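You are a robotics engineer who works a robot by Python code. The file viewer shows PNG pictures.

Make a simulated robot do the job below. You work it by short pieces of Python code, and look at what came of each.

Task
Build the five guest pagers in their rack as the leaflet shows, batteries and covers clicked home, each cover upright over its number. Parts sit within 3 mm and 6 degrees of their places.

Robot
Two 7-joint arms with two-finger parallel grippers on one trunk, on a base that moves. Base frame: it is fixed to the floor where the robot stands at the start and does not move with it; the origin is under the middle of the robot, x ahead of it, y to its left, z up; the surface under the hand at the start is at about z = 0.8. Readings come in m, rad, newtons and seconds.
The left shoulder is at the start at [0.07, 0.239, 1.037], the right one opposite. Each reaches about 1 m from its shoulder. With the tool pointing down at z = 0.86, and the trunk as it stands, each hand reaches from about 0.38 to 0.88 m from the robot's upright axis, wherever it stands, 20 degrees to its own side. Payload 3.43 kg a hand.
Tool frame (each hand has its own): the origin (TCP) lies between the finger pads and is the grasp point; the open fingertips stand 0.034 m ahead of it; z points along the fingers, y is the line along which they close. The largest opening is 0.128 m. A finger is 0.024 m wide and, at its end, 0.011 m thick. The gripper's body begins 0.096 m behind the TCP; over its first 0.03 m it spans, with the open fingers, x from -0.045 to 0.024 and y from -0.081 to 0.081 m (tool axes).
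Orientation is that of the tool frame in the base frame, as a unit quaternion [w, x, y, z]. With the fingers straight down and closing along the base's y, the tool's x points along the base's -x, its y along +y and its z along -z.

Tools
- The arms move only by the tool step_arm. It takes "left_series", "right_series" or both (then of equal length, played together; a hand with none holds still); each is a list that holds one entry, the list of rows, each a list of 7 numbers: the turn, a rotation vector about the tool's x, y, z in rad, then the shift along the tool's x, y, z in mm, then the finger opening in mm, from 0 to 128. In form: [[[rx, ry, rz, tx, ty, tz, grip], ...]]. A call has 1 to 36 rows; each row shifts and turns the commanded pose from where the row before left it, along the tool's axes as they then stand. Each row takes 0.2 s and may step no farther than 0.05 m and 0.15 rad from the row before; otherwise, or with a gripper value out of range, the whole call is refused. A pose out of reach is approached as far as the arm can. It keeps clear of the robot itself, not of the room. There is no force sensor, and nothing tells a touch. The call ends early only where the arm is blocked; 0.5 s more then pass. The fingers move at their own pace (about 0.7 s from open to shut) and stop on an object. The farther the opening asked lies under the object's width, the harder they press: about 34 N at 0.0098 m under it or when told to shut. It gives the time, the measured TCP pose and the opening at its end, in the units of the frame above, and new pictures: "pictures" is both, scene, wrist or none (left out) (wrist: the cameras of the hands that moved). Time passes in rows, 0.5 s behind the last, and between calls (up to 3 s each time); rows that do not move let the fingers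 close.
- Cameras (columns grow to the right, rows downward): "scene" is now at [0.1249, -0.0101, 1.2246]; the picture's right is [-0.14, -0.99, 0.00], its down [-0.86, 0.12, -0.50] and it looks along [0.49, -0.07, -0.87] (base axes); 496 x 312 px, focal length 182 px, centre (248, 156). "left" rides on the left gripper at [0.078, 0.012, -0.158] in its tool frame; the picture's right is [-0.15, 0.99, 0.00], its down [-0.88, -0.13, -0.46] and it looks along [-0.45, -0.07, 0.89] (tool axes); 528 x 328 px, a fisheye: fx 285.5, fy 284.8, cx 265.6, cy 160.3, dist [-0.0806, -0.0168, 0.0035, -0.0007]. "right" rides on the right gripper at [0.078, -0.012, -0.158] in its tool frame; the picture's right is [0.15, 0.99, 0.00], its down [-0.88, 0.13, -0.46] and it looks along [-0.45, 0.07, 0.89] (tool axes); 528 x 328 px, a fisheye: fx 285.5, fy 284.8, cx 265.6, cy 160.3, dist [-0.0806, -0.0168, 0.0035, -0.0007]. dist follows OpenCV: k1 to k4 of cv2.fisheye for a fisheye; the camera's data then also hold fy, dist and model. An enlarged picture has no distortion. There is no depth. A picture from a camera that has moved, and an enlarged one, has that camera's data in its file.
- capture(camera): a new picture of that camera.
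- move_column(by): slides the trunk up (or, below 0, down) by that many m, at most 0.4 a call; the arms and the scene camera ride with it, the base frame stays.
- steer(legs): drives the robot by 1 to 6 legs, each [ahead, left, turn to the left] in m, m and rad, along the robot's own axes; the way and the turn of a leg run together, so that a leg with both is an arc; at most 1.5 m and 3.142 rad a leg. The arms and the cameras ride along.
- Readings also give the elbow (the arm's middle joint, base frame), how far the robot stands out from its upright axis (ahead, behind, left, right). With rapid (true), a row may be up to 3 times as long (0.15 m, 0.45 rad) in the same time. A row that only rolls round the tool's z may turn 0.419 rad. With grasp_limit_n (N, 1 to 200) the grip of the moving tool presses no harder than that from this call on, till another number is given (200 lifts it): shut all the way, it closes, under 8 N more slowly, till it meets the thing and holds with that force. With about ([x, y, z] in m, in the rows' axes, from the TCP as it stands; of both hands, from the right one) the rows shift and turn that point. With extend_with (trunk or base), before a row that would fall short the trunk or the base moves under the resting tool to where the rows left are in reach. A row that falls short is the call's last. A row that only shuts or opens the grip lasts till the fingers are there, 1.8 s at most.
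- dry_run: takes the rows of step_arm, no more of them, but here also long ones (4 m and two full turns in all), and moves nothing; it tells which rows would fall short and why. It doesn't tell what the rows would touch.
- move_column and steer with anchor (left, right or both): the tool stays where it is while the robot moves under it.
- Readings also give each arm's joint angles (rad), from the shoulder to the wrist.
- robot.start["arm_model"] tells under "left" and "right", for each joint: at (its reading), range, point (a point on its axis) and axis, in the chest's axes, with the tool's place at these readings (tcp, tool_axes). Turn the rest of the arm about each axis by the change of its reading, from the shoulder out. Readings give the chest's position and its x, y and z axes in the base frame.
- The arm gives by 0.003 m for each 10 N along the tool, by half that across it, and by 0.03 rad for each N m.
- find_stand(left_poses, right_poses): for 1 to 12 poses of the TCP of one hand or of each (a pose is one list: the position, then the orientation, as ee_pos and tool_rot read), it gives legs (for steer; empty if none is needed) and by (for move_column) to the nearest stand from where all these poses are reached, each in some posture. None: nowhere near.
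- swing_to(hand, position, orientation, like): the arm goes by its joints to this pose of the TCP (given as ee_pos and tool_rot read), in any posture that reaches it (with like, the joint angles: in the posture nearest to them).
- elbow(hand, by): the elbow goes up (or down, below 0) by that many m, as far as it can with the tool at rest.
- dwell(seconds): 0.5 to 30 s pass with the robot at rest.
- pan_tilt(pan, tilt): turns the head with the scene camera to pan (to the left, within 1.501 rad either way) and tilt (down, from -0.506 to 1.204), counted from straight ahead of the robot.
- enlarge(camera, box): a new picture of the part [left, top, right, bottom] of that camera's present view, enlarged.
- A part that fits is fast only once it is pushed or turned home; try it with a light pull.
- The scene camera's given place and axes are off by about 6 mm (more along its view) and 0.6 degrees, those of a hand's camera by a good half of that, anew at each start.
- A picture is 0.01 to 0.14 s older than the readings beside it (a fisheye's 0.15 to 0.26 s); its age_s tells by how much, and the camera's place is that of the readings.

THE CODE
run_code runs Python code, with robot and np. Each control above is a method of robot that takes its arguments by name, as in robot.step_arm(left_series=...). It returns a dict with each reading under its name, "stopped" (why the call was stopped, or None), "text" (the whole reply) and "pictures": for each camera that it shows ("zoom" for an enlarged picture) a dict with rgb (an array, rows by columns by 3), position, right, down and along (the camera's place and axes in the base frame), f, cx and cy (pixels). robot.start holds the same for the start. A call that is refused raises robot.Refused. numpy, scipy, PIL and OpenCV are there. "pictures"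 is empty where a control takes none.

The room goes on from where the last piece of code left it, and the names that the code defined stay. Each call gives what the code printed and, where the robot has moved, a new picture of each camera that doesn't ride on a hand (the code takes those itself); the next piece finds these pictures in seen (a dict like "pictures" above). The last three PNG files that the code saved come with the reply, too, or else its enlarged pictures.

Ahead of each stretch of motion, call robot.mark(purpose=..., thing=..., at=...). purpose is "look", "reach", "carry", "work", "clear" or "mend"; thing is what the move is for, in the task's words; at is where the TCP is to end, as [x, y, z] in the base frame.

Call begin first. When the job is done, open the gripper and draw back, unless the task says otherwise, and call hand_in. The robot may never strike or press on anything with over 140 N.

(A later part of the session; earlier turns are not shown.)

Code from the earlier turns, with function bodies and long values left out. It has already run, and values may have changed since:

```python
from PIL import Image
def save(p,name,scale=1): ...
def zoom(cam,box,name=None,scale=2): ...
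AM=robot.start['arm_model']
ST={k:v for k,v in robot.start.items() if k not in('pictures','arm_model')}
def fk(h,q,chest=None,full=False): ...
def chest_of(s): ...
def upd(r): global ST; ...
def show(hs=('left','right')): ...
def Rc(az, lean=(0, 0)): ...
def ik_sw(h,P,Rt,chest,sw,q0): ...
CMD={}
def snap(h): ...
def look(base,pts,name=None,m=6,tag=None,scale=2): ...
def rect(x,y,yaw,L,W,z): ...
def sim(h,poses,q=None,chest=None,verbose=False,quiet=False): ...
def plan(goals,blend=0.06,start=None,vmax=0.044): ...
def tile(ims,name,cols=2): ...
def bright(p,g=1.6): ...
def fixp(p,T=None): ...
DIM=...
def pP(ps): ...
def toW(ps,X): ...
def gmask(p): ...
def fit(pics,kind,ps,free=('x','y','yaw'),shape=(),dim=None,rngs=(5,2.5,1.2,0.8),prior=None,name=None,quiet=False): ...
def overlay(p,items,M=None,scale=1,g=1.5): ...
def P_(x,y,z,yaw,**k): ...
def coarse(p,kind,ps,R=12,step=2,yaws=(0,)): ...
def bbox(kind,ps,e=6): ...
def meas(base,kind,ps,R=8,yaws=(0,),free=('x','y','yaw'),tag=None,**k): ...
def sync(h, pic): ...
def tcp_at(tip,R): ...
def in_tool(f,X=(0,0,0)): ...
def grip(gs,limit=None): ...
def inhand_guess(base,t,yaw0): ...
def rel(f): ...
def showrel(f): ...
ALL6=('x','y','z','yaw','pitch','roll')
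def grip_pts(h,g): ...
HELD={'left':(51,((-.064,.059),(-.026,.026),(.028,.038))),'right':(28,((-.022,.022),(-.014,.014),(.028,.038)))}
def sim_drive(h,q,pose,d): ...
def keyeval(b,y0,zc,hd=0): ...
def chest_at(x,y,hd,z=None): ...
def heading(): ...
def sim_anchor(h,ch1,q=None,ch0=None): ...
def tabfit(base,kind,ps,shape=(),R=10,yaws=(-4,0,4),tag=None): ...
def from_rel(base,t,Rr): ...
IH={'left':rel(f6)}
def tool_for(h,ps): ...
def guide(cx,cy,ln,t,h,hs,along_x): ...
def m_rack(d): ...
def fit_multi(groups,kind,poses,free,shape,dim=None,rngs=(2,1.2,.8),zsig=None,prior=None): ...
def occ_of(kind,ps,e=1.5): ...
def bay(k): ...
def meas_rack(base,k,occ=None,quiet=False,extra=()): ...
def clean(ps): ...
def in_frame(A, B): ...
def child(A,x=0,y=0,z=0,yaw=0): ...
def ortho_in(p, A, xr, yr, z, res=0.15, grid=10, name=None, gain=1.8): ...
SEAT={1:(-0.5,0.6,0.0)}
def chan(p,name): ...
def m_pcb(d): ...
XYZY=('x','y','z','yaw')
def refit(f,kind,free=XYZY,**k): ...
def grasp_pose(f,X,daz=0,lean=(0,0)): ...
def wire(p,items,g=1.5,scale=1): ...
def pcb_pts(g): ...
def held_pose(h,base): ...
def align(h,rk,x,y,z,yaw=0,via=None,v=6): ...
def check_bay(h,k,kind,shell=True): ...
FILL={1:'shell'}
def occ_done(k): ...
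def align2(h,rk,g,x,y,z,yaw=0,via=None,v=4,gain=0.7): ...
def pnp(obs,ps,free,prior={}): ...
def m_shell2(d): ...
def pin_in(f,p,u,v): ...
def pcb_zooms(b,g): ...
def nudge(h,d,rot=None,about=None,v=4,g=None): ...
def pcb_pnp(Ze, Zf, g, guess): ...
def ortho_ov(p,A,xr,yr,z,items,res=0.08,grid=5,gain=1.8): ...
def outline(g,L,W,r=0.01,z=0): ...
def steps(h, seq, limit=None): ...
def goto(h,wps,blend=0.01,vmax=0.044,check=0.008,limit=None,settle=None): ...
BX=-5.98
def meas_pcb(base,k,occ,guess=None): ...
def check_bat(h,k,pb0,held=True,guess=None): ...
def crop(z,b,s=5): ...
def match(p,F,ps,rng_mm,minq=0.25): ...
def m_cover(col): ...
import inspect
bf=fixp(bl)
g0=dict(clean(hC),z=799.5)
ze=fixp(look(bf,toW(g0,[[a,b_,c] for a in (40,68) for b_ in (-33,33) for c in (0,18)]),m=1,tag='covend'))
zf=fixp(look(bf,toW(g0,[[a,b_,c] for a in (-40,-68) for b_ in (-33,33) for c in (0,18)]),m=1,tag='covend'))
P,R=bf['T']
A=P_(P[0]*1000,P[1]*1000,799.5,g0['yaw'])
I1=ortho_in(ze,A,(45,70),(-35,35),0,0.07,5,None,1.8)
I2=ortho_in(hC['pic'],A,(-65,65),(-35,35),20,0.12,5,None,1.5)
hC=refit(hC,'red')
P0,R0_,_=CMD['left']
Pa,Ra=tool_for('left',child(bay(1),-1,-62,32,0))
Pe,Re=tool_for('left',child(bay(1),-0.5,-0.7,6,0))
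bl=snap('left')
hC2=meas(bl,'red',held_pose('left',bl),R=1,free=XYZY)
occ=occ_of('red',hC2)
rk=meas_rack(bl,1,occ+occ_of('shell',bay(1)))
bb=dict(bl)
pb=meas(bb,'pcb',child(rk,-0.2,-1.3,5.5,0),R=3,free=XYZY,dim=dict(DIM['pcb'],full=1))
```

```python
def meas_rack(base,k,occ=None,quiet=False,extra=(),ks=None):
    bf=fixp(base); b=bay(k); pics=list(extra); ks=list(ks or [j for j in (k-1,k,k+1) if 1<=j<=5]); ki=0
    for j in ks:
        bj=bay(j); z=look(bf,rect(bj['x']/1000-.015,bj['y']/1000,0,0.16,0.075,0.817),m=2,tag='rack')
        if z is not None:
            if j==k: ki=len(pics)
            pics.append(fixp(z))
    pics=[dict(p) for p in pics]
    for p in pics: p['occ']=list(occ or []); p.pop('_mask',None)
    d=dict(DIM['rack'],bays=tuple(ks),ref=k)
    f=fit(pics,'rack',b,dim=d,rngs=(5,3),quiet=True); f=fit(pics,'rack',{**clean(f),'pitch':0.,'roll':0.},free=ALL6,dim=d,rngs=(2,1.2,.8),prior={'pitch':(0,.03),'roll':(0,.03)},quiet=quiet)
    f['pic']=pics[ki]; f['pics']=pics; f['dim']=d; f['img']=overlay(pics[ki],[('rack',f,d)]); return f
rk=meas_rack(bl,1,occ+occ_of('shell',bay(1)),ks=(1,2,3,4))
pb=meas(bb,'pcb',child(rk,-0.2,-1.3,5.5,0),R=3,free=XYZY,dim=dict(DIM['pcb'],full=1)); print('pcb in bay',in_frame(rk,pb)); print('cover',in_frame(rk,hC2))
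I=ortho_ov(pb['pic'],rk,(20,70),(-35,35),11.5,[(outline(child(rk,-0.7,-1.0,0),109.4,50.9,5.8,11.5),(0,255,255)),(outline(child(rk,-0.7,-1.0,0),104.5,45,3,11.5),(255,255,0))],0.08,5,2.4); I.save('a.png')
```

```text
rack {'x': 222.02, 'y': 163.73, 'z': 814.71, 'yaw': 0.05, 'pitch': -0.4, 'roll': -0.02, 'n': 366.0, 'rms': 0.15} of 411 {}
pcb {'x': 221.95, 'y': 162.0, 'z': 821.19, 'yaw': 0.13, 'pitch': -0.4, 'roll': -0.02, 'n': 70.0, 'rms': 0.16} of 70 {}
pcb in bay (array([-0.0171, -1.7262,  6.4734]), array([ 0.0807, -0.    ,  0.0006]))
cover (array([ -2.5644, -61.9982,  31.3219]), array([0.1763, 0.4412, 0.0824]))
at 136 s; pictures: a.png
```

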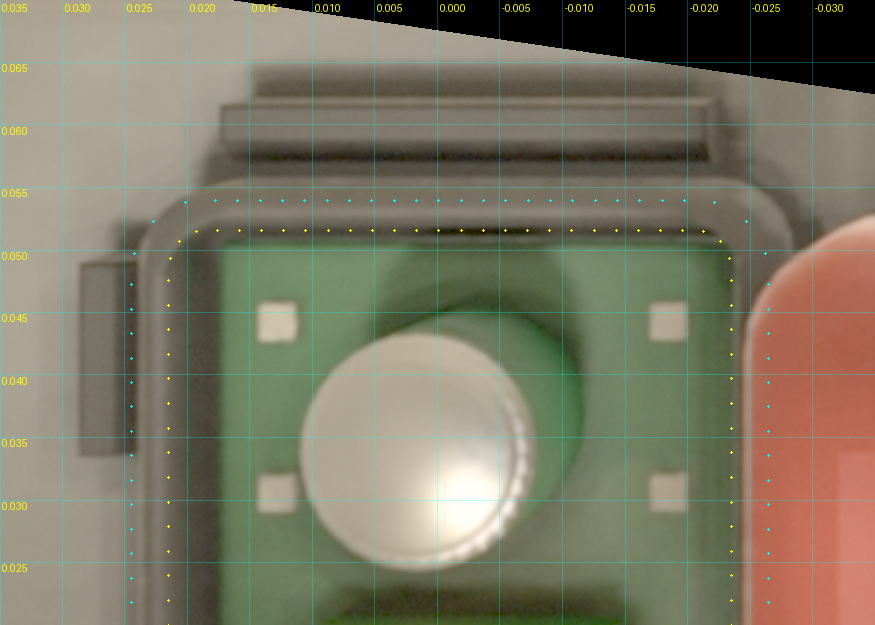

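```python
IH['left']=rel(hC2); SEAT[1]=(0.1,-1.1,0.0); print(SEAT)
sync('left',rk['pic'])
Pv,Rv=tool_for('left',child(rk,0.1,-1.1,31,0)); Pt,Rt_=tool_for('left',child(rk,0.1,-1.1,17,0))
r=goto('left',[(Pv,Rv,0,20),(Pt,Rt_,0,7)],blend=0.005)
def check_cov(h,k,col,held=True,guess=None,ks=None):
    b=snap(h); g=meas(b,col,guess or held_pose(h,b),R=1 if held else 3,free=XYZY,quiet=True)
    ks=ks or [j for j in range(k-2,k+3) if 1<=j<=5]
    rk=meas_rack(b,k,occ_of(col,g)+occ_of('shell',bay(k))+occ_done(k),quiet=True,ks=ks)
    t,a=in_frame(rk,g); print(col,'in bay',k,t.round(2),a.round(2),'n',g['n'],'rms %.2f'%g['rms'],'| rack',[round(rk[c],1) for c in 'xyz'],'n',rk['n'],'rms %.2f'%rk['rms']); showrel(g)
    tile([g['img'],rk['img']],'a.png'); return b,g,rk
bl,g,rk=check_cov('left',1,'red')
zoom('scene',[118,176,152,214],'b.png')
```

```text
{1: (0.1, -1.1, 0.0)}
left err mm [ 0.8  2.5 -1.6] deg [-0.07 -0.35  0.22] grip 0.0576 elbow [-0.0268, 0.3402, 1.2668] q [0.553, 1.3, -1.175, 1.95, -2.054, 1.115, 0.717]
red in bay 1 [ 0.44 -1.43 15.27] [ 0.12 -0.    0.  ] n 62 rms 0.13 | rack [np.float64(222.8), np.float64(166.1), np.float64(814.5)] n 280 rms 0.15
  in tool [-1.73  0.24 38.8 ] ypr [ 0.19 -0.29  0.26]
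at 138 s; pictures: scene, a.png, b.png
```

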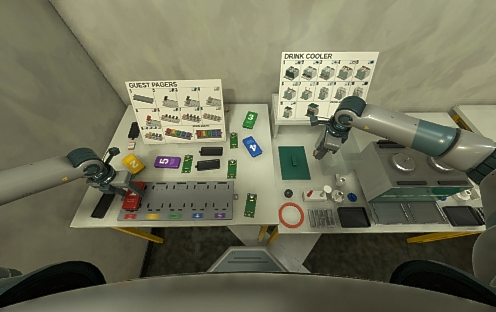

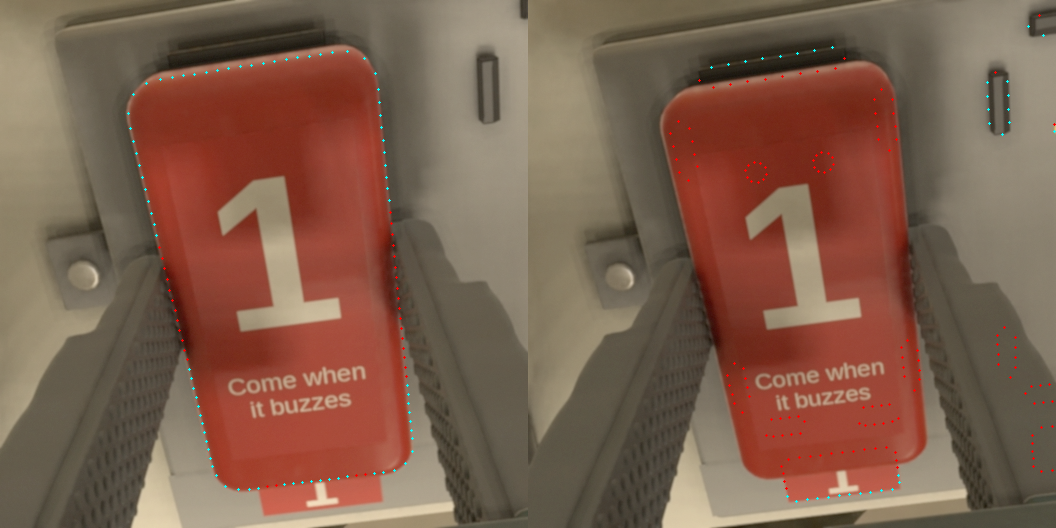

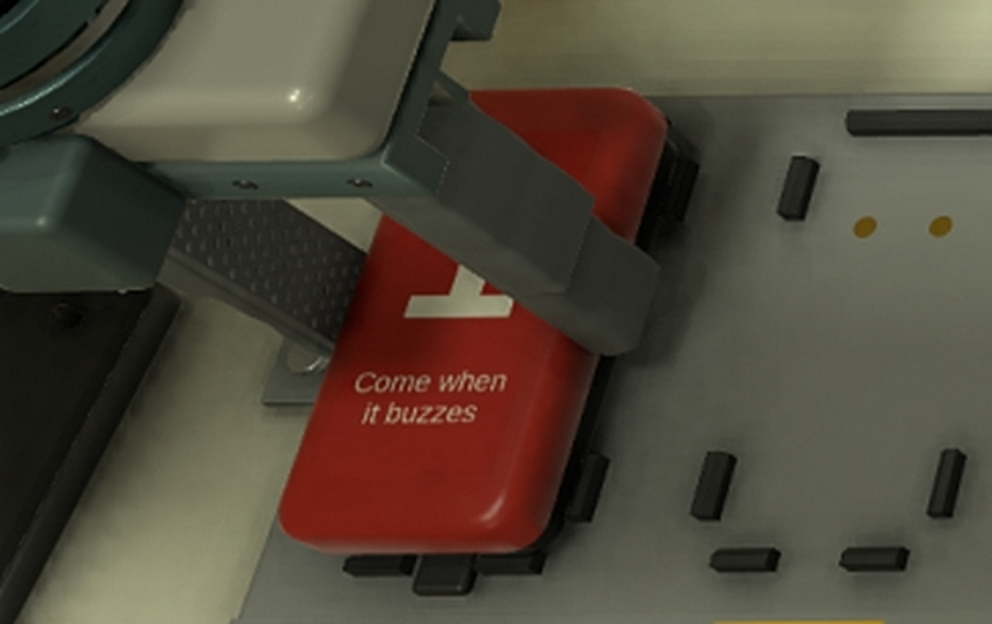

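```python
r=steps('left',[((-0.2,0.2,-10),None,4),((0,0,0),None,2)])
bl,g,rk=check_cov('left',1,'red')
zoom('scene',[118,176,152,214],'b.png')
```

```text
left err mm [ 1.1  0.8 -0.1] deg [ 0.28 -0.    0.11] grip 0.0576 elbow [-0.0227, 0.3371, 1.2584] q [0.55, 1.281, -1.178, 1.929, -2.061, 1.117, 0.714]
red in bay 1 [ 0.4  -1.61  6.97] [ 0.1  -0.16  0.15] n 61 rms 0.15 | rack [np.float64(222.1), np.float64(166.4), np.float64(814.9)] n 238 rms 0.10
  in tool [-1.77  0.21 38.68] ypr [ 0.13 -0.29  0.26]
at 139 s; pictures: scene, a.png, b.png
```

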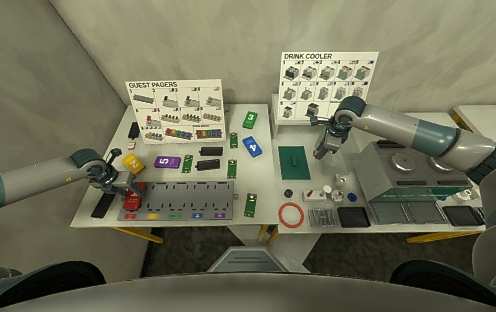

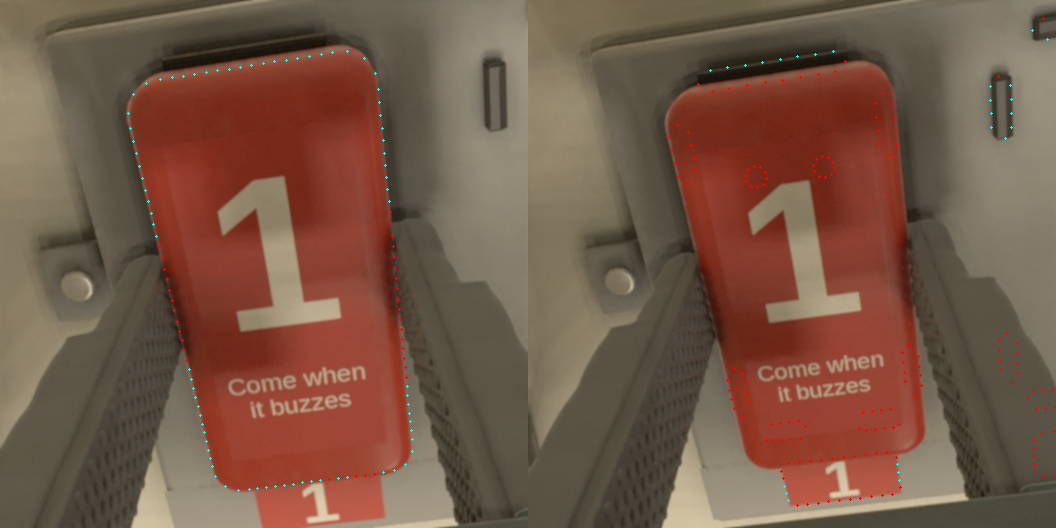

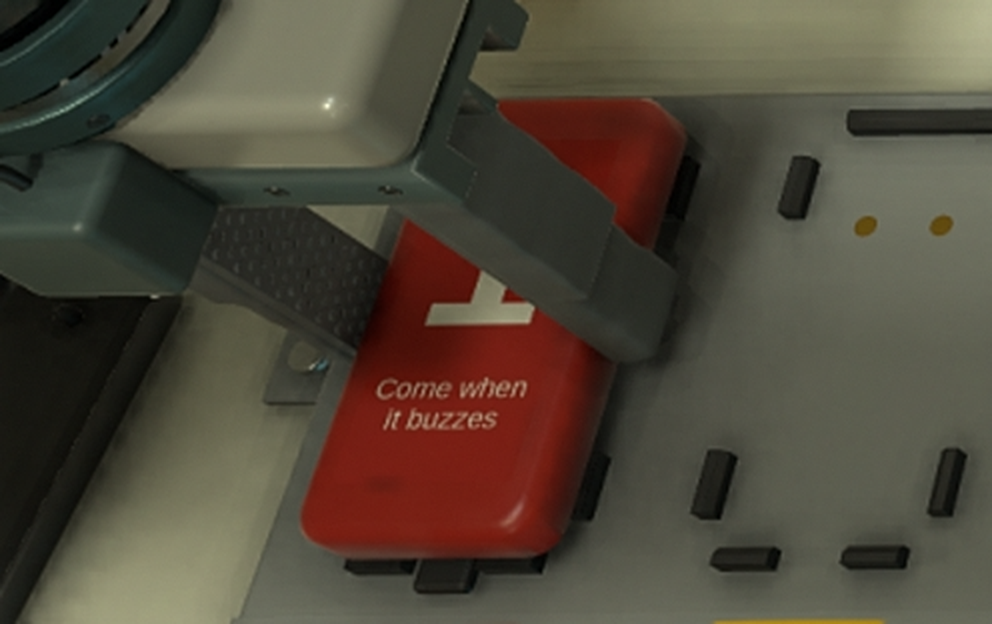

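```python
robot.mark(purpose='work',thing='press red cover 1 home',at=[float(v) for v in CMD['left'][0]-[0,0,0.002]])
r=steps('left',[((0,0,-10.5),None,4),((0,0,0),None,2)])
bl,g,rk=check_cov('left',1,'red')
zoom('scene',[118,176,152,214],'b.png')
```

```text
left err mm [ 1.2  0.7 10. ] deg [ 0.39 -0.23  0.11] grip 0.0576 elbow [-0.0172, 0.3363, 1.2591] q [0.583, 1.285, -1.22, 1.922, -2.059, 1.1, 0.717]
red in bay 1 [ 0.71 -1.66  7.57] [-0.01 -0.37  0.3 ] n 58 rms 0.19 | rack [np.float64(222.6), np.float64(166.0), np.float64(814.7)] n 234 rms 0.11
  in tool [-1.69  0.36 37.91] ypr [-0.   -0.29  0.25]
at 140 s; pictures: scene, a.png, b.png
```

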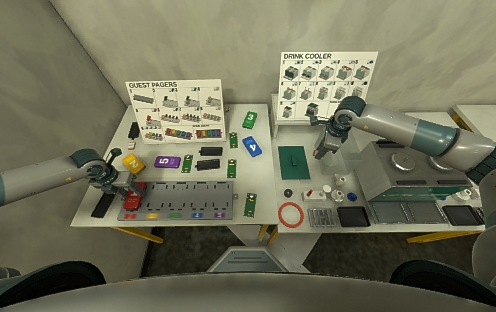

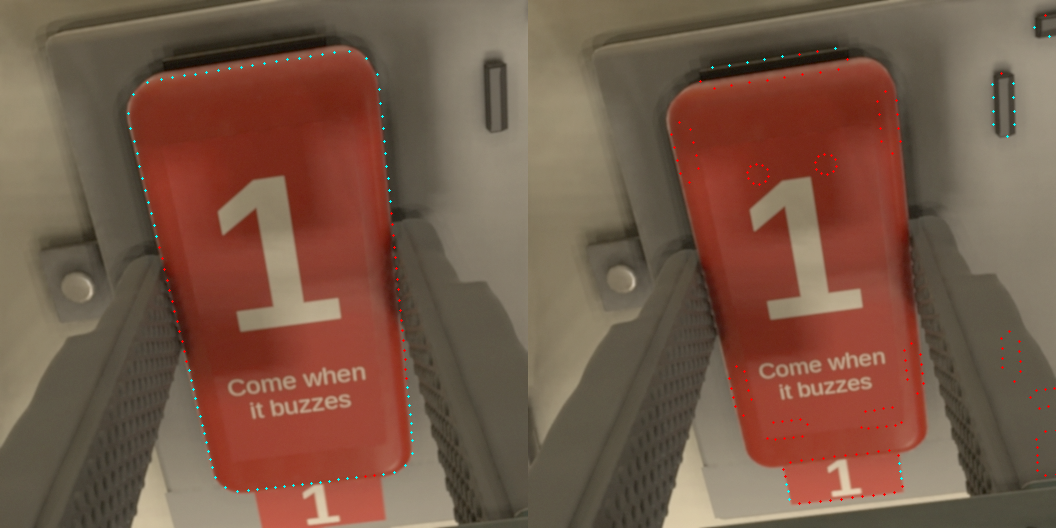

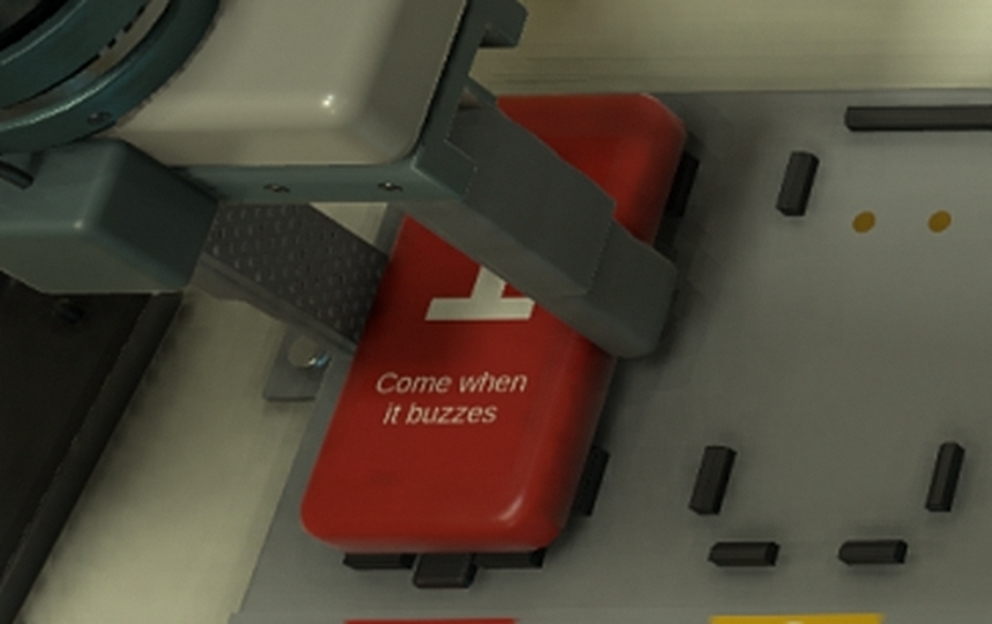

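```python
z0=zoom('scene',[118,176,152,214])
robot.mark(purpose='work',thing='light pull on red cover 1',at=[float(v) for v in CMD['left'][0]+[0,0,0.0145]])
r=steps('left',[((0,0,14.5),None,4),((0,0,0),None,3)])
bl,g,rk=check_cov('left',1,'red')
z1=zoom('scene',[118,176,152,214]); 
tile([crop(z0,(140,220,320,312),5),crop(z1,(140,220,320,312),5)],'b.png',1)
```

```text
left err mm [ 1.3  1.3 -1.8] deg [ 0.28 -0.35  0.11] grip 0.0576 elbow [-0.019, 0.3365, 1.2606] q [0.581, 1.292, -1.218, 1.941, -2.065, 1.103, 0.73]
red in bay 1 [ 1.13 -1.66  8.41] [-0.01 -0.53  0.02] n 55 rms 0.18 | rack [np.float64(222.1), np.float64(166.5), np.float64(815.9)] n 225 rms 0.09
  in tool [-1.66  0.42 37.66] ypr [-0.02 -0.29  0.25]
at 142 s; pictures: scene, a.png, b.png
```

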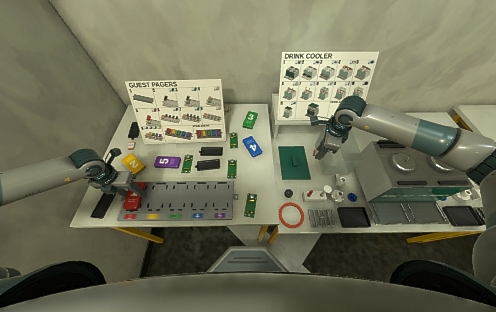

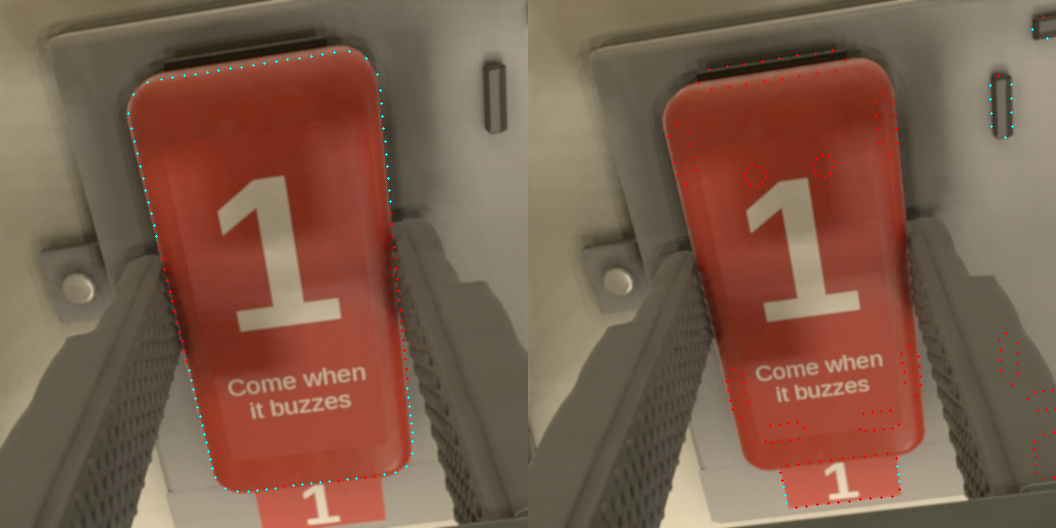

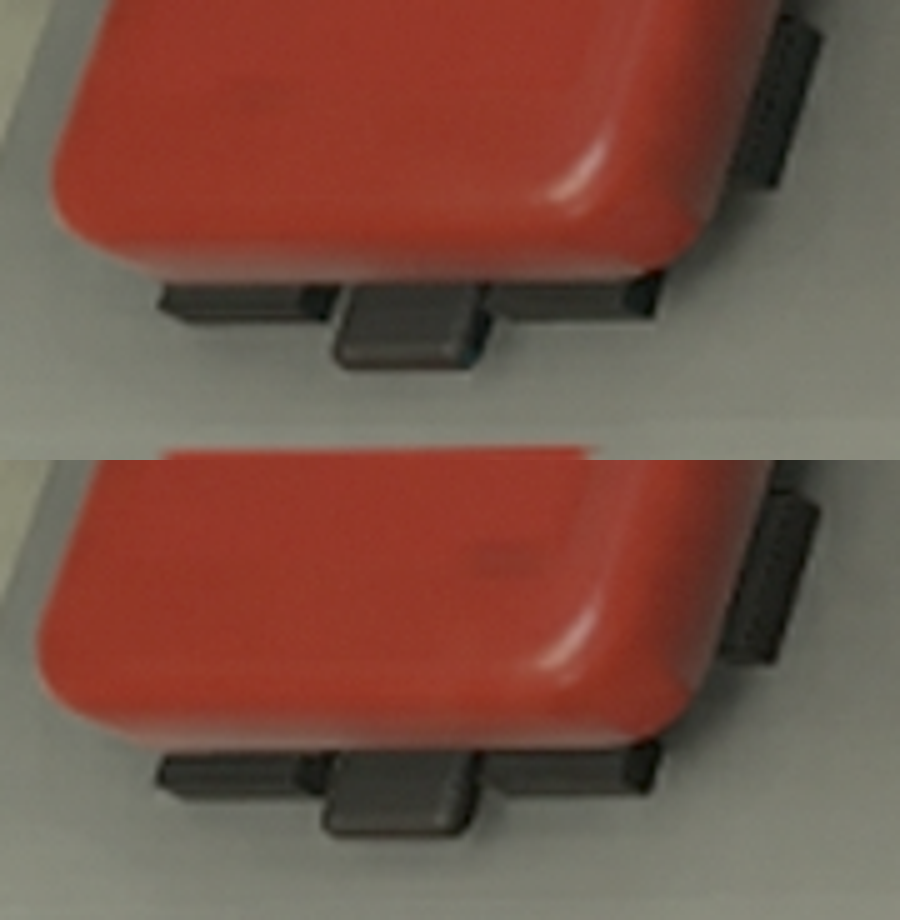

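```python
FILL[1]='cover'
show()
print(AM['left']['range'])
```

```text
left [0.2247 0.1646 0.8624] cam az 0.0 z [ 0.008  0.    -1.   ] grip 0.0576 elbow [-0.019, 0.3365, 1.2606] q [0.581, 1.292, -1.218, 1.941, -2.065, 1.103, 0.73]
right [ 0.364  -0.6083  0.9478] cam az 69.9 z [ 0.0859 -0.0009 -0.9963] grip 0.0273 elbow [0.123, -0.863, 1.2262] q [0.972, 0.909, -1.297, 1.904, -2.053, 1.44, -0.258]
t 141.8 base [-0.1851, -0.3045, -0.011] chest [-0.1824, -0.3015, 1.379] out [0.614, 0.299, 0.721, 0.637]
[[-1.15192, 2.96706], [-0.40143, 2.56563], [-2.56563, 2.56563], [0.03491, 2.51327], [-2.86234, 2.86234], [-2.00713, 2.00713], [-3.00197, 3.00197]]
at 142 s; pictures: none, as the robot has not moved
```

```python
def trial(h,segs,q=None,start=None,chest=None,blend=0.04,verbose=False):
    st={h:start or CMD[h]}
    for name,w in segs:
        PL=plan({h:w},blend,start=st); print(name,end=': '); q,_,wst,e=sim(h,PL[h],q,chest,verbose); st={h:PL[h][-1]}
    return q,st[h]
def W(x,y,tipz,az,g,lean=(0,0),v=None):
    R=Rc(az,lean); return (tcp_at([x/1e3,y/1e3,tipz/1e3],R),R,g,v)
HELD['left']=(0,None)
q,s=trial('left',[('up',[W(223,166,860,0,70),W(194,300.5,845,-7,66)]),('down',[W(194,300.5,803,-7,66)])])
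for k in (3,4,5):
    y=166-90*(k-1)
    trial('left',[('bay%d'%k,[W(194,300.5,870,-7,50),W(215,(300+y)/2,875,-95,50),W(223,y,860,-180,50),W(223,y,818,-180,50)])],q,s)
```

```text
up: left 6 rows; min {'back': 505, 'left': 1, 'leafA': 338, 'leafG': 271, 'table': 193} err 0.0000 limit 0.54 end q [ 0.55  1.48 -1.23  1.76 -1.81  0.92  0.23] sw 117 elbow [-0.065  0.361  1.326]
down: left 3 rows; min {'back': 534, 'left': 3, 'leafA': 347, 'leafG': 279, 'table': 151} err 0.0000 limit 0.79 end q [ 0.52  1.41 -1.26  1.67 -1.84  0.87  0.22] sw 119 elbow [-0.053  0.355  1.297]
bay3: left 26 rows; min {'back': 533, 'left': -1, 'leafA': 330, 'leafG': 260, 'table': 166} err 0.0000 limit 0.34 end q [ 0.72  0.97 -1.39  2.09 -2.25  1.35 -1.99] sw 89 elbow [0.069 0.272 1.182]
bay4: left 26 rows; min {'back': 533, 'left': -1, 'leafA': 332, 'leafG': 262, 'table': 166} err 0.0000 limit 0.32 end q [ 0.6   0.75 -1.23  2.09 -2.34  1.58 -1.92] sw 71 elbow [0.086 0.205 1.109]
bay5: left 26 rows; min {'back': 533, 'left': -1, 'leafA': 335, 'leafG': 263, 'table': 166} err 0.0001 limit 0.31 end q [ 0.77  0.56 -1.46  2.03 -2.31  1.57 -1.71] sw 70 elbow [0.154 0.136 1.11 ]
at 142 s; pictures: none, as the robot has not moved
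```

```python
for ln in ((0,0),(10,0),(20,0),(-10,0),(-20,0)):
    print(ln); q,s=trial('left',[('up',[W(223,166,860,0,70),W(194,300.5,845,-7,66,ln)]),('down',[W(194,300.5,803,-7,66,ln)])])
```

```text
(0, 0)
up: left 6 rows; min {'back': 505, 'left': 1, 'leafA': 338, 'leafG': 271, 'table': 193} err 0.0000 limit 0.54 end q [ 0.55  1.48 -1.23  1.76 -1.81  0.92  0.23] sw 117 elbow [-0.065  0.361  1.326]
down: left 3 rows; min {'back': 534, 'left': 3, 'leafA': 347, 'leafG': 279, 'table': 151} err 0.0000 limit 0.79 end q [ 0.52  1.41 -1.26  1.67 -1.84  0.87  0.22] sw 119 elbow [-0.053  0.355  1.297]
(10, 0)
up: left 6 rows; min {'back': 496, 'left': 10, 'leafA': 334, 'leafG': 263, 'table': 190} err 0.0000 limit 0.54 end q [ 0.62  1.39 -1.22  1.64 -1.74  1.18  0.15] sw 111 elbow [-0.038  0.352  1.297]
down: left 3 rows; min {'back': 496, 'left': 12, 'leafA': 314, 'leafG': 242, 'table': 148} err 0.0000 limit 0.85 end q [ 0.59  1.32 -1.24  1.55 -1.76  1.12  0.13] sw 112 elbow [-0.026  0.344  1.271]
(20, 0)
up: left 6 rows; min {'back': 462, 'left': 16, 'leafA': 295, 'leafG': 228, 'table': 180} err 0.0000 limit 0.54 end q [ 0.69  1.28 -1.22  1.5  -1.7   1.4   0.09] sw 105 elbow [-0.005  0.338  1.269]
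down: left 3 rows; min {'back': 462, 'left': 27, 'leafA': 274, 'leafG': 207, 'table': 138} err 0.0000 limit 0.62 end q [ 0.66  1.21 -1.24  1.4  -1.72  1.34  0.06] sw 107 elbow [0.006 0.327 1.245]
(-10, 0)
up: left 6 rows; min {'back': 505, 'left': -3, 'leafA': 339, 'leafG': 271, 'table': 190} err 0.0000 limit 0.53 end q [ 0.47  1.56 -1.27  1.84 -1.97  0.65  0.36] sw 125 elbow [-0.085  0.365  1.35 ]
down: left 3 rows; min {'back': 568, 'left': -2, 'leafA': 377, 'leafG': 306, 'table': 148} err 0.0000 limit 0.70 end q [ 0.44  1.48 -1.3   1.75 -2.01  0.61  0.38] sw 126 elbow [-0.073  0.361  1.319]
(-20, 0)
up: left 6 rows; min {'back': 505, 'left': -4, 'leafA': 339, 'leafG': 271, 'table': 180} err 0.0000 limit 0.51 end q [ 0.39  1.61 -1.32  1.89 -2.33  0.41  0.7 ] sw 134 elbow [-0.096  0.366  1.366]
down: left 3 rows; min {'back': 604, 'left': -4, 'leafA': 403, 'leafG': 306, 'table': 138} err 0.0000 limit 0.45 end q [ 0.37  1.52 -1.35  1.8  -2.41  0.38  0.75] sw 135 elbow [-0.085  0.364  1.332]
at 142 s; pictures: none, as the robot has not moved
```

```python
P,R,_,_=W(223,166,860,0,70); ch=chest_of(ST); q0=np.array(ST['left_joint angles'])
for sw_ in (95,85,75):
    qq,e=ik_sw('left',P,R.as_matrix(),ch,sw_,q0); print(sw_,qq.round(2),fk('left',qq,ch,True)[2][3].round(3))
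    q,s=trial('left',[('up',[W(194,300.5,845,-7,66)]),('down',[W(194,300.5,803,-7,66)])],qq,(P,R,70))
    trial('left',[('bay5',[W(194,300.5,860,-7,50),W(215,53,875,-95,50),W(223,-194,860,-180,50),W(223,-194,818,-180,50)])],q,s)
```

```text
95 [ 0.27  1.26 -0.76  1.99 -2.05  1.29  0.66] [-0.047  0.338  1.238]
up: left 6 rows; min {'back': 508, 'left': 2, 'leafA': 347, 'leafG': 278, 'table': 193} err 0.0000 limit 0.54 end q [ 0.14  1.45 -0.77  1.75 -1.84  0.99  0.21] sw 113 elbow [-0.077  0.36   1.308]
down: left 3 rows; min {'back': 534, 'left': 4, 'leafA': 347, 'leafG': 279, 'table': 151} err 0.0000 limit 0.79 end q [ 0.14  1.37 -0.79  1.67 -1.89  0.96  0.18] sw 112 elbow [-0.073  0.352  1.274]
bay5: left 25 rows; min {'back': 533, 'left': 1, 'leafA': 335, 'leafG': 263, 'table': 166} err 0.0001 limit 0.31 end q [ 0.77  0.56 -1.46  2.03 -2.31  1.57 -1.71] sw 70 elbow [0.154 0.136 1.11 ]
85 [ 0.07  1.15 -0.45  1.99 -2.11  1.43  0.58] [-0.07   0.323  1.194]
up: left 6 rows; min {'back': 508, 'left': 7, 'leafA': 347, 'leafG': 278, 'table': 193} err 0.0000 limit 0.54 end q [-0.16  1.37 -0.38  1.75 -1.89  1.09  0.17] sw 105 elbow [-0.096  0.355  1.279]
down: left 3 rows; min {'back': 534, 'left': 10, 'leafA': 347, 'leafG': 279, 'table': 151} err 0.0000 limit 0.79 end q [-0.12  1.27 -0.41  1.67 -1.96  1.1   0.13] sw 102 elbow [-0.098  0.343  1.238]
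bay5: left 25 rows; min {'back': 533, 'left': 5, 'leafA': 335, 'leafG': 263, 'table': 166} err 0.0001 limit 0.31 end q [ 0.77  0.56 -1.46  2.03 -2.31  1.57 -1.71] sw 70 elbow [0.154 0.136 1.11 ]
75 [-0.03  1.03 -0.25  1.99 -2.17  1.56  0.49] [-0.086  0.301  1.151]
up: left 6 rows; min {'back': 508, 'left': 24, 'leafA': 347, 'leafG': 278, 'table': 193} err 0.0000 limit 0.47 end q [-0.29  1.22 -0.07  1.75 -1.99  1.28  0.09] sw 92 elbow [-0.124  0.338  1.225]
down: left 3 rows; min {'back': 534, 'left': 28, 'leafA': 347, 'leafG': 279, 'table': 151} err 0.0000 limit 0.73 end q [-0.23  1.14 -0.15  1.67 -2.05  1.25  0.05] sw 89 elbow [-0.122  0.324  1.192]
bay5: left 25 rows; min {'back': 533, 'left': 19, 'leafA': 335, 'leafG': 263, 'table': 166} err 0.0001 limit 0.31 end q [ 0.77  0.56 -1.46  2.03 -2.31  1.57 -1.71] sw 70 elbow [0.154 0.136 1.11 ]
at 142 s; pictures: none, as the robot has not moved
```

```python
robot.mark(purpose='clear',thing='red cover 1',at=[0.224,0.165,0.895])
r=steps('left',[((-0.4,0,-3.5),None,2),((0,0,0),None,1),((0,0,0),None,2,70),((0,0,8),None,1,70),((0,0,28),None,2,70)])
HELD['left']=(0,None)
bl,g,rk=check_cov('left',1,'red',held=False,guess=child(bay(1),0,-1,7))
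Pg=W(194,300.5,803,-7,66)[0]
robot.mark(purpose='reach',thing='shell for bay 5 (elbow kept off the wall)',at=[float(v) for v in Pg])
r=upd(robot.elbow(hand='left',by=-0.12)); show(('left',))
```

```text
left err mm [ 1.2 -0.1 -1.2] deg [-0.18 -0.23  0.11] grip 0.0699 elbow [-0.0276, 0.3439, 1.2805] q [0.607, 1.335, -1.189, 2.002, -2.018, 1.148, 0.728]
red in bay 1 [ 0.21 -1.03  7.03] [-0.41  0.29  0.1 ] n 87 rms 0.18 | rack [np.float64(221.7), np.float64(166.0), np.float64(816.3)] n 265 rms 0.13
  in tool [-2.33 -1.7  72.56] ypr [-0.35  0.39  0.4 ]
left [0.2242 0.1633 0.8956] cam az 0.0 z [ 0.006 -0.008 -1.   ] grip 0.0699 elbow [-0.0863, 0.3053, 1.1654] q [-0.03, 1.065, -0.272, 1.997, -2.15, 1.518, 0.511]
t 146.3 base [-0.1852, -0.3045, -0.011] chest [-0.1827, -0.3027, 1.3816] out [0.614, 0.299, 0.697, 0.637]
at 146 s; pictures: scene, a.png
```

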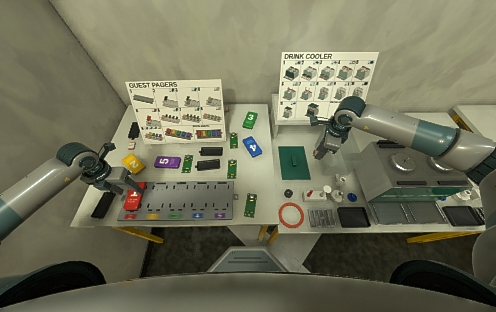

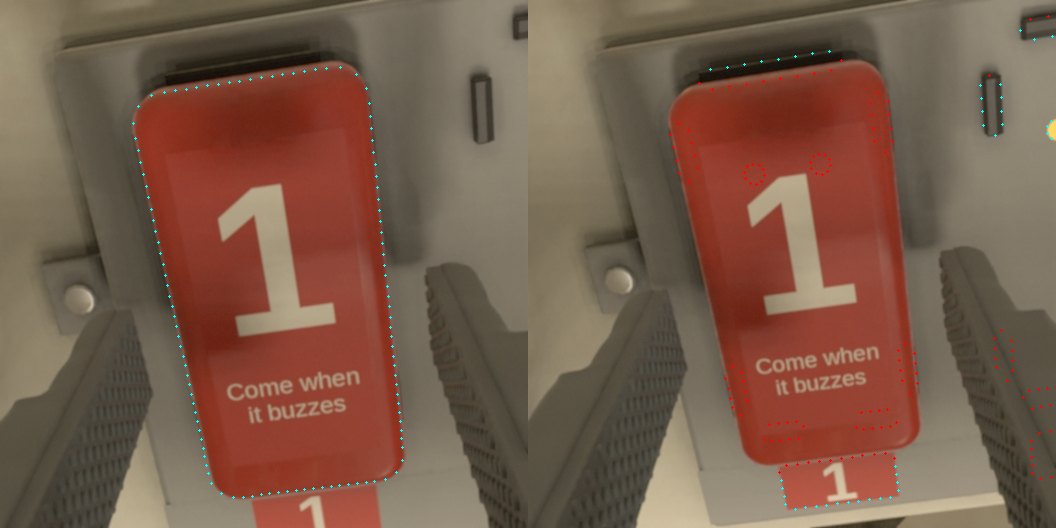

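```python
bl=snap('left'); sC=meas(bl,'shell',P_(194,300.5,799.5,173),R=5); print(clean(sC))
w=W(sC['x'],sC['y'],830,sC['yaw']-180,66)
r=goto('left',[(CMD['left'][0]+[-0.012,0.075,0],CMD['left'][1],68),w],blend=0.03,settle=2)
bl=snap('left'); sC2=meas(bl,'shell',clean(sC),R=4); tile([sC['img'],sC2['img']],'a.png'); print(in_tool(sC2))
```

```text
shell {'x': 192.24, 'y': 300.29, 'z': 799.5, 'yaw': 172.56, 'n': 40.0, 'rms': 0.28} of 63 {}
{'x': np.float64(192.2402477295373), 'y': np.float64(300.2934062090599), 'z': 799.5, 'yaw': np.float64(172.5602583626895)}
left err mm [ 1.4  0.8 -3.6] deg [ 0.12  0.11 -0.13] grip 0.0665 elbow [-0.1226, 0.3396, 1.2262] q [-0.276, 1.216, -0.14, 1.721, -2.002, 1.222, 0.08]
shell {'x': 193.37, 'y': 301.58, 'z': 799.5, 'yaw': 172.83, 'n': 90.0, 'rms': 0.04} of 102 {}
[ 0.9085  0.0467 61.2253]
at 148 s; pictures: scene, a.png
```

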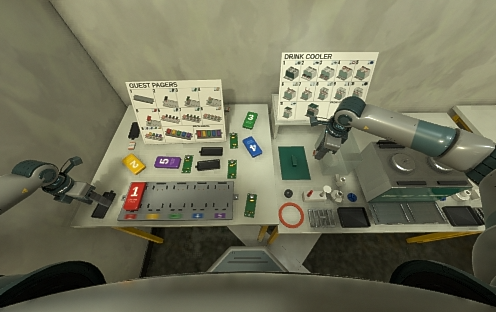

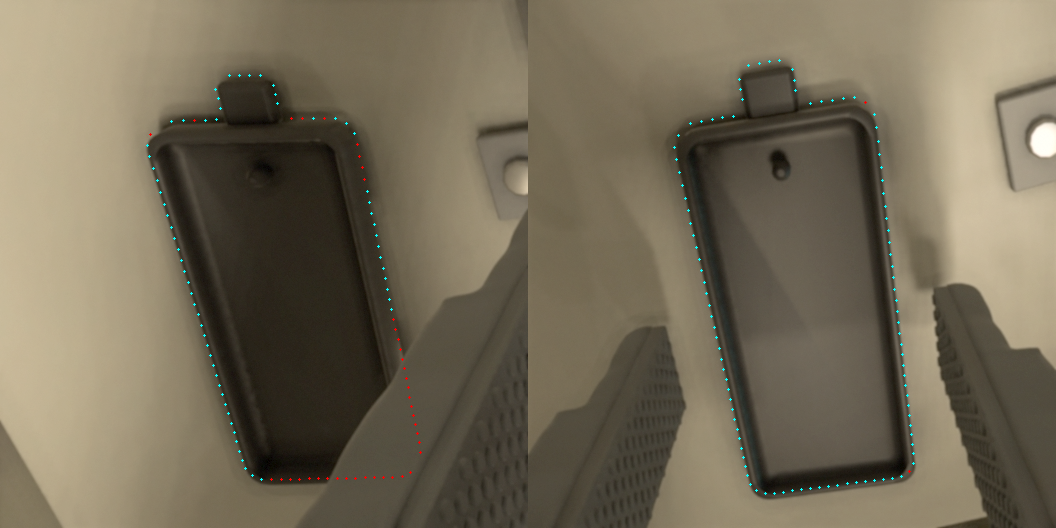

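```python
sync('left',sC2['pic'])
Pg,Rg=grasp_pose(dict(clean(sC2),x=sC2['x']-1.2),(0,0,3.8),daz=-180)
r=goto('left',[(Pg,Rg,65,12)],settle=1)
r=grip({'left':0},limit=20)
bl=snap('left'); hS0=meas(bl,'shell',clean(sC2),R=2,free=('x','y','yaw')); showrel(hS0)
IH['left']=rel(hS0); HELD['left']=(51,((-.056,.067),(-.026,.026),(.026,.038)))
hS0['img'].save('a.png')
```

```text
left err mm [ 0.  -0.2  0.2] deg [ 0.1  -0.24  0.06] grip 0.0647 elbow [-0.1251, 0.3281, 1.2058] q [-0.244, 1.173, -0.173, 1.676, -2.033, 1.206, 0.063]
left grip 0.0502
shell {'x': 192.98, 'y': 301.15, 'z': 799.5, 'yaw': 172.96, 'n': 61.0, 'rms': 0.08} of 70 {}
  in tool [ 1.03  0.52 38.25] ypr [-179.95   -0.16   -0.03]
at 150 s; pictures: scene, a.png
```

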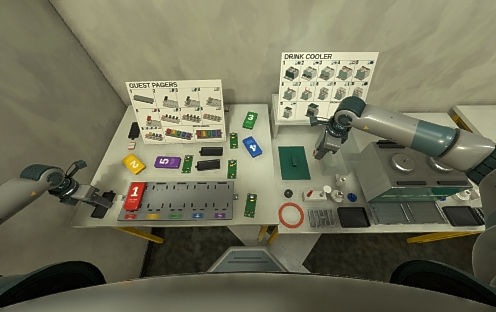

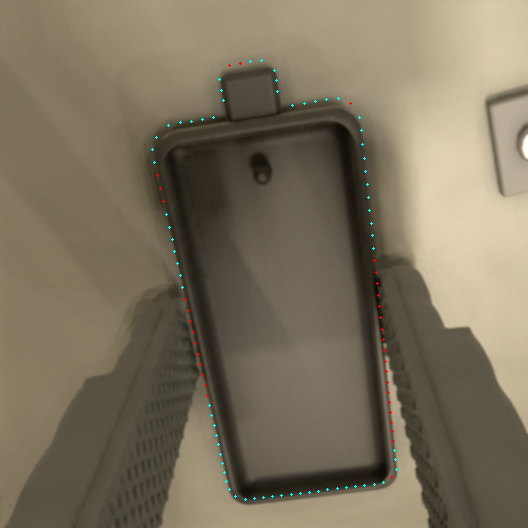

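```python
sync('left',hS0['pic']); P0,R0_,_=CMD['left']
Pa,Ra=tool_for('left',child(bay(5),1,0,22,0)); Pe=tool_for('left',bay(5))[0]
robot.mark(purpose='carry',thing='shell to bay 5',at=[float(v) for v in Pe])
w=[(P0+[0,-0.012,0.055],Rc(-10),0,20),W(215,60,868,-95,0),(Pa+[0,0.03,0.022],Rc(-175),0),(Pa,Ra,0,14)]
r=goto('left',w,blend=0.03)
def check_shell(h,k,ks=None,R=2):
    b=snap(h); g=meas(b,'shell',held_pose(h,b),R=R,free=XYZY,quiet=True)
    ks=ks or [j for j in range(k-2,k+3) if 1<=j<=5]
    rk=meas_rack(b,k,occ_of('shell',g)+occ_done(k),quiet=True,ks=ks)
    t,a=in_frame(rk,g); print('shell in bay',k,t.round(2),a.round(2),'n',g['n'],'rms %.2f'%g['rms'],'| rack',[round(float(rk[c]),1) for c in 'xyz'],'n',rk['n'],'rms %.2f'%rk['rms']); showrel(g)
    tile([g['img'],rk['img']],'a.png'); return b,g,rk
bl,g,rk=check_shell('left',5)
```

```text
left err mm [ 3.  -2.8  1.9] deg [-0.14 -0.39  0.28] grip 0.0498 elbow [0.1291, 0.1283, 1.081] q [0.651, 0.539, -1.25, 2.079, -2.354, 1.73, -1.787]
shell in bay 5 [ 5.81 -3.43 23.28] [ 0.27 -0.48 -0.05] n 73 rms 0.12 | rack [224.4, -193.9, 814.8] n 430 rms 0.10
  in tool [-0.88 -0.17 38.81] ypr [-179.93   -0.16   -0.03]
at 157 s; pictures: scene, a.png
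```

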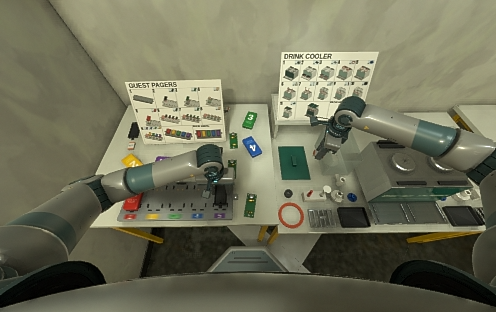

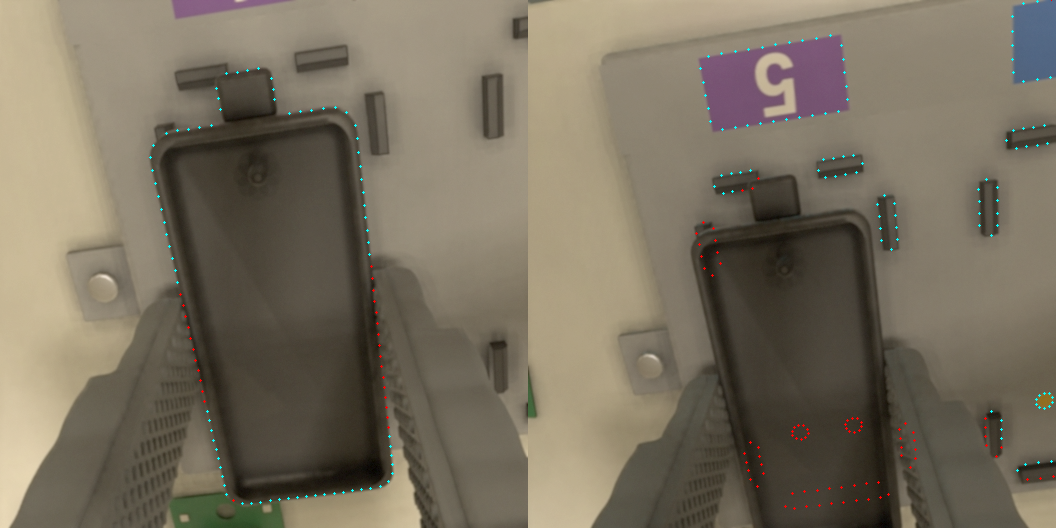

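```python
IH['left']=rel(g)
r=align('left',rk,0.2,0,9.5,0,v=7)
bl,g,rk=check_bay('left',5,'shell',shell=False); rk['img'].save('a.png')
```

```text
left err mm [-0.2  0.9 -0.4] deg [-0.04  0.1  -0.28] grip 0.0498 elbow [0.1222, 0.13, 1.0811] q [0.634, 0.55, -1.264, 2.063, -2.367, 1.7, -1.805]
shell in bay 5 [-0.49  0.79  9.26] [-0.24  0.07 -0.04] | rack [np.float64(223.9), np.float64(-194.4), np.float64(815.0)] n 194 rms 0.09
at 158 s; pictures: scene, a.png
```

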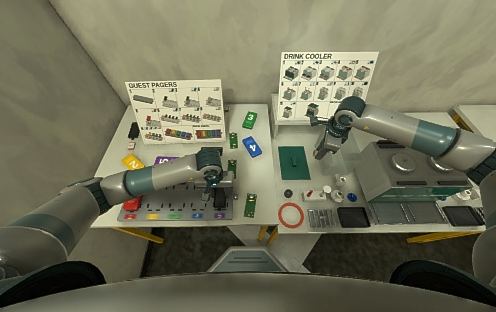

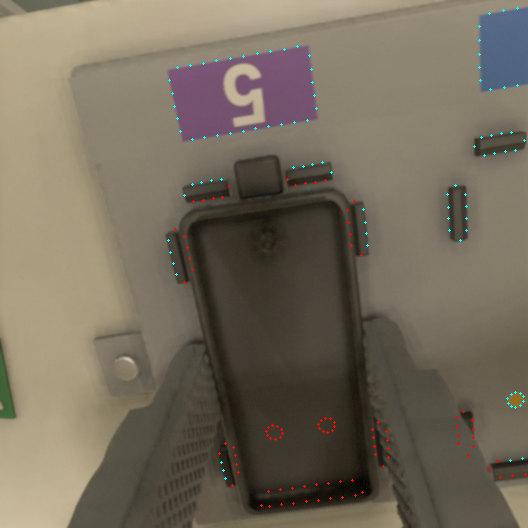

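```python
r=align2('left',rk,g,0.2,0,-0.7,0,v=4)
bl,g,rk=check_bay('left',5,'shell',shell=False); rk['img'].save('a.png')
```

```text
left err mm [-0.6  0.6  1.6] deg [ 0.   -0.05  0.01] grip 0.0498 elbow [0.1173, 0.1318, 1.0784] q [0.627, 0.548, -1.271, 2.044, -2.379, 1.681, -1.812]
shell in bay 5 [0.23 0.93 0.9 ] [-0.03 -0.05 -0.02] | rack [np.float64(223.4), np.float64(-194.8), np.float64(814.8)] n 197 rms 0.09
at 159 s; pictures: scene, a.png
```

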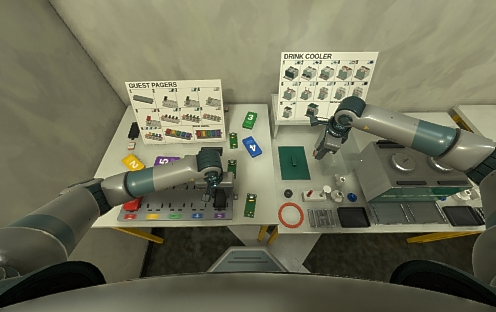

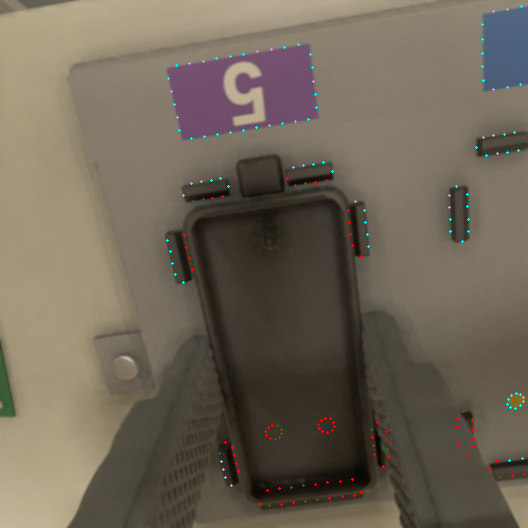

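```python
SEAT[5]=tuple(in_frame(rk,g)[0][:2])+(0.,); FILL[5]='shell'
def release(h,g,up=None,thing=''):
    robot.mark(purpose='clear',thing=thing,at=[float(v) for v in CMD[h][0]+[0,0,0.03]])
    grip({h:g}); HELD[h]=(0,None)
release('left',62,thing='shell in bay 5')
P0,R0_,_=CMD['left']
robot.mark(purpose='reach',thing='shell for bay 4',at=[0.383,-0.1215,0.837])
r=goto('left',[(P0+[0,0,0.028],R0_,62,14),W(330,-140,850,-110,62),W(383,-121.5,828,-82.6,62,v=20)],blend=0.015,settle=2)
bl=snap('left'); sB2=meas(bl,'shell',P_(383,-121.5,799.5,-82.6),R=5); print(in_tool(sB2))
sA2=meas(bl,'shell',P_(461,-130,799.5,-90.5),R=5)
tile([sB2['img'],sA2['img']],'a.png'); save(bl,'b.png',2)
```

```text
left grip 0.0618
left err mm [-0.2  0.3  0.6] deg [0.14 0.33 0.06] grip 0.0618 elbow [0.1358, 0.1126, 1.0791] q [0.637, 0.49, -0.897, 1.648, -2.356, 1.702, -0.613]
shell {'x': 383.39, 'y': -121.91, 'z': 799.5, 'yaw': -83.35, 'n': 50.0, 'rms': 0.27} of 89 {}
[ 1.9503 -0.7883 63.1242]
shell {'x': 459.45, 'y': -127.86, 'z': 799.5, 'yaw': -90.19, 'n': 56.0, 'rms': 0.12} of 73 {}
at 165 s; pictures: scene, a.png, b.png
```

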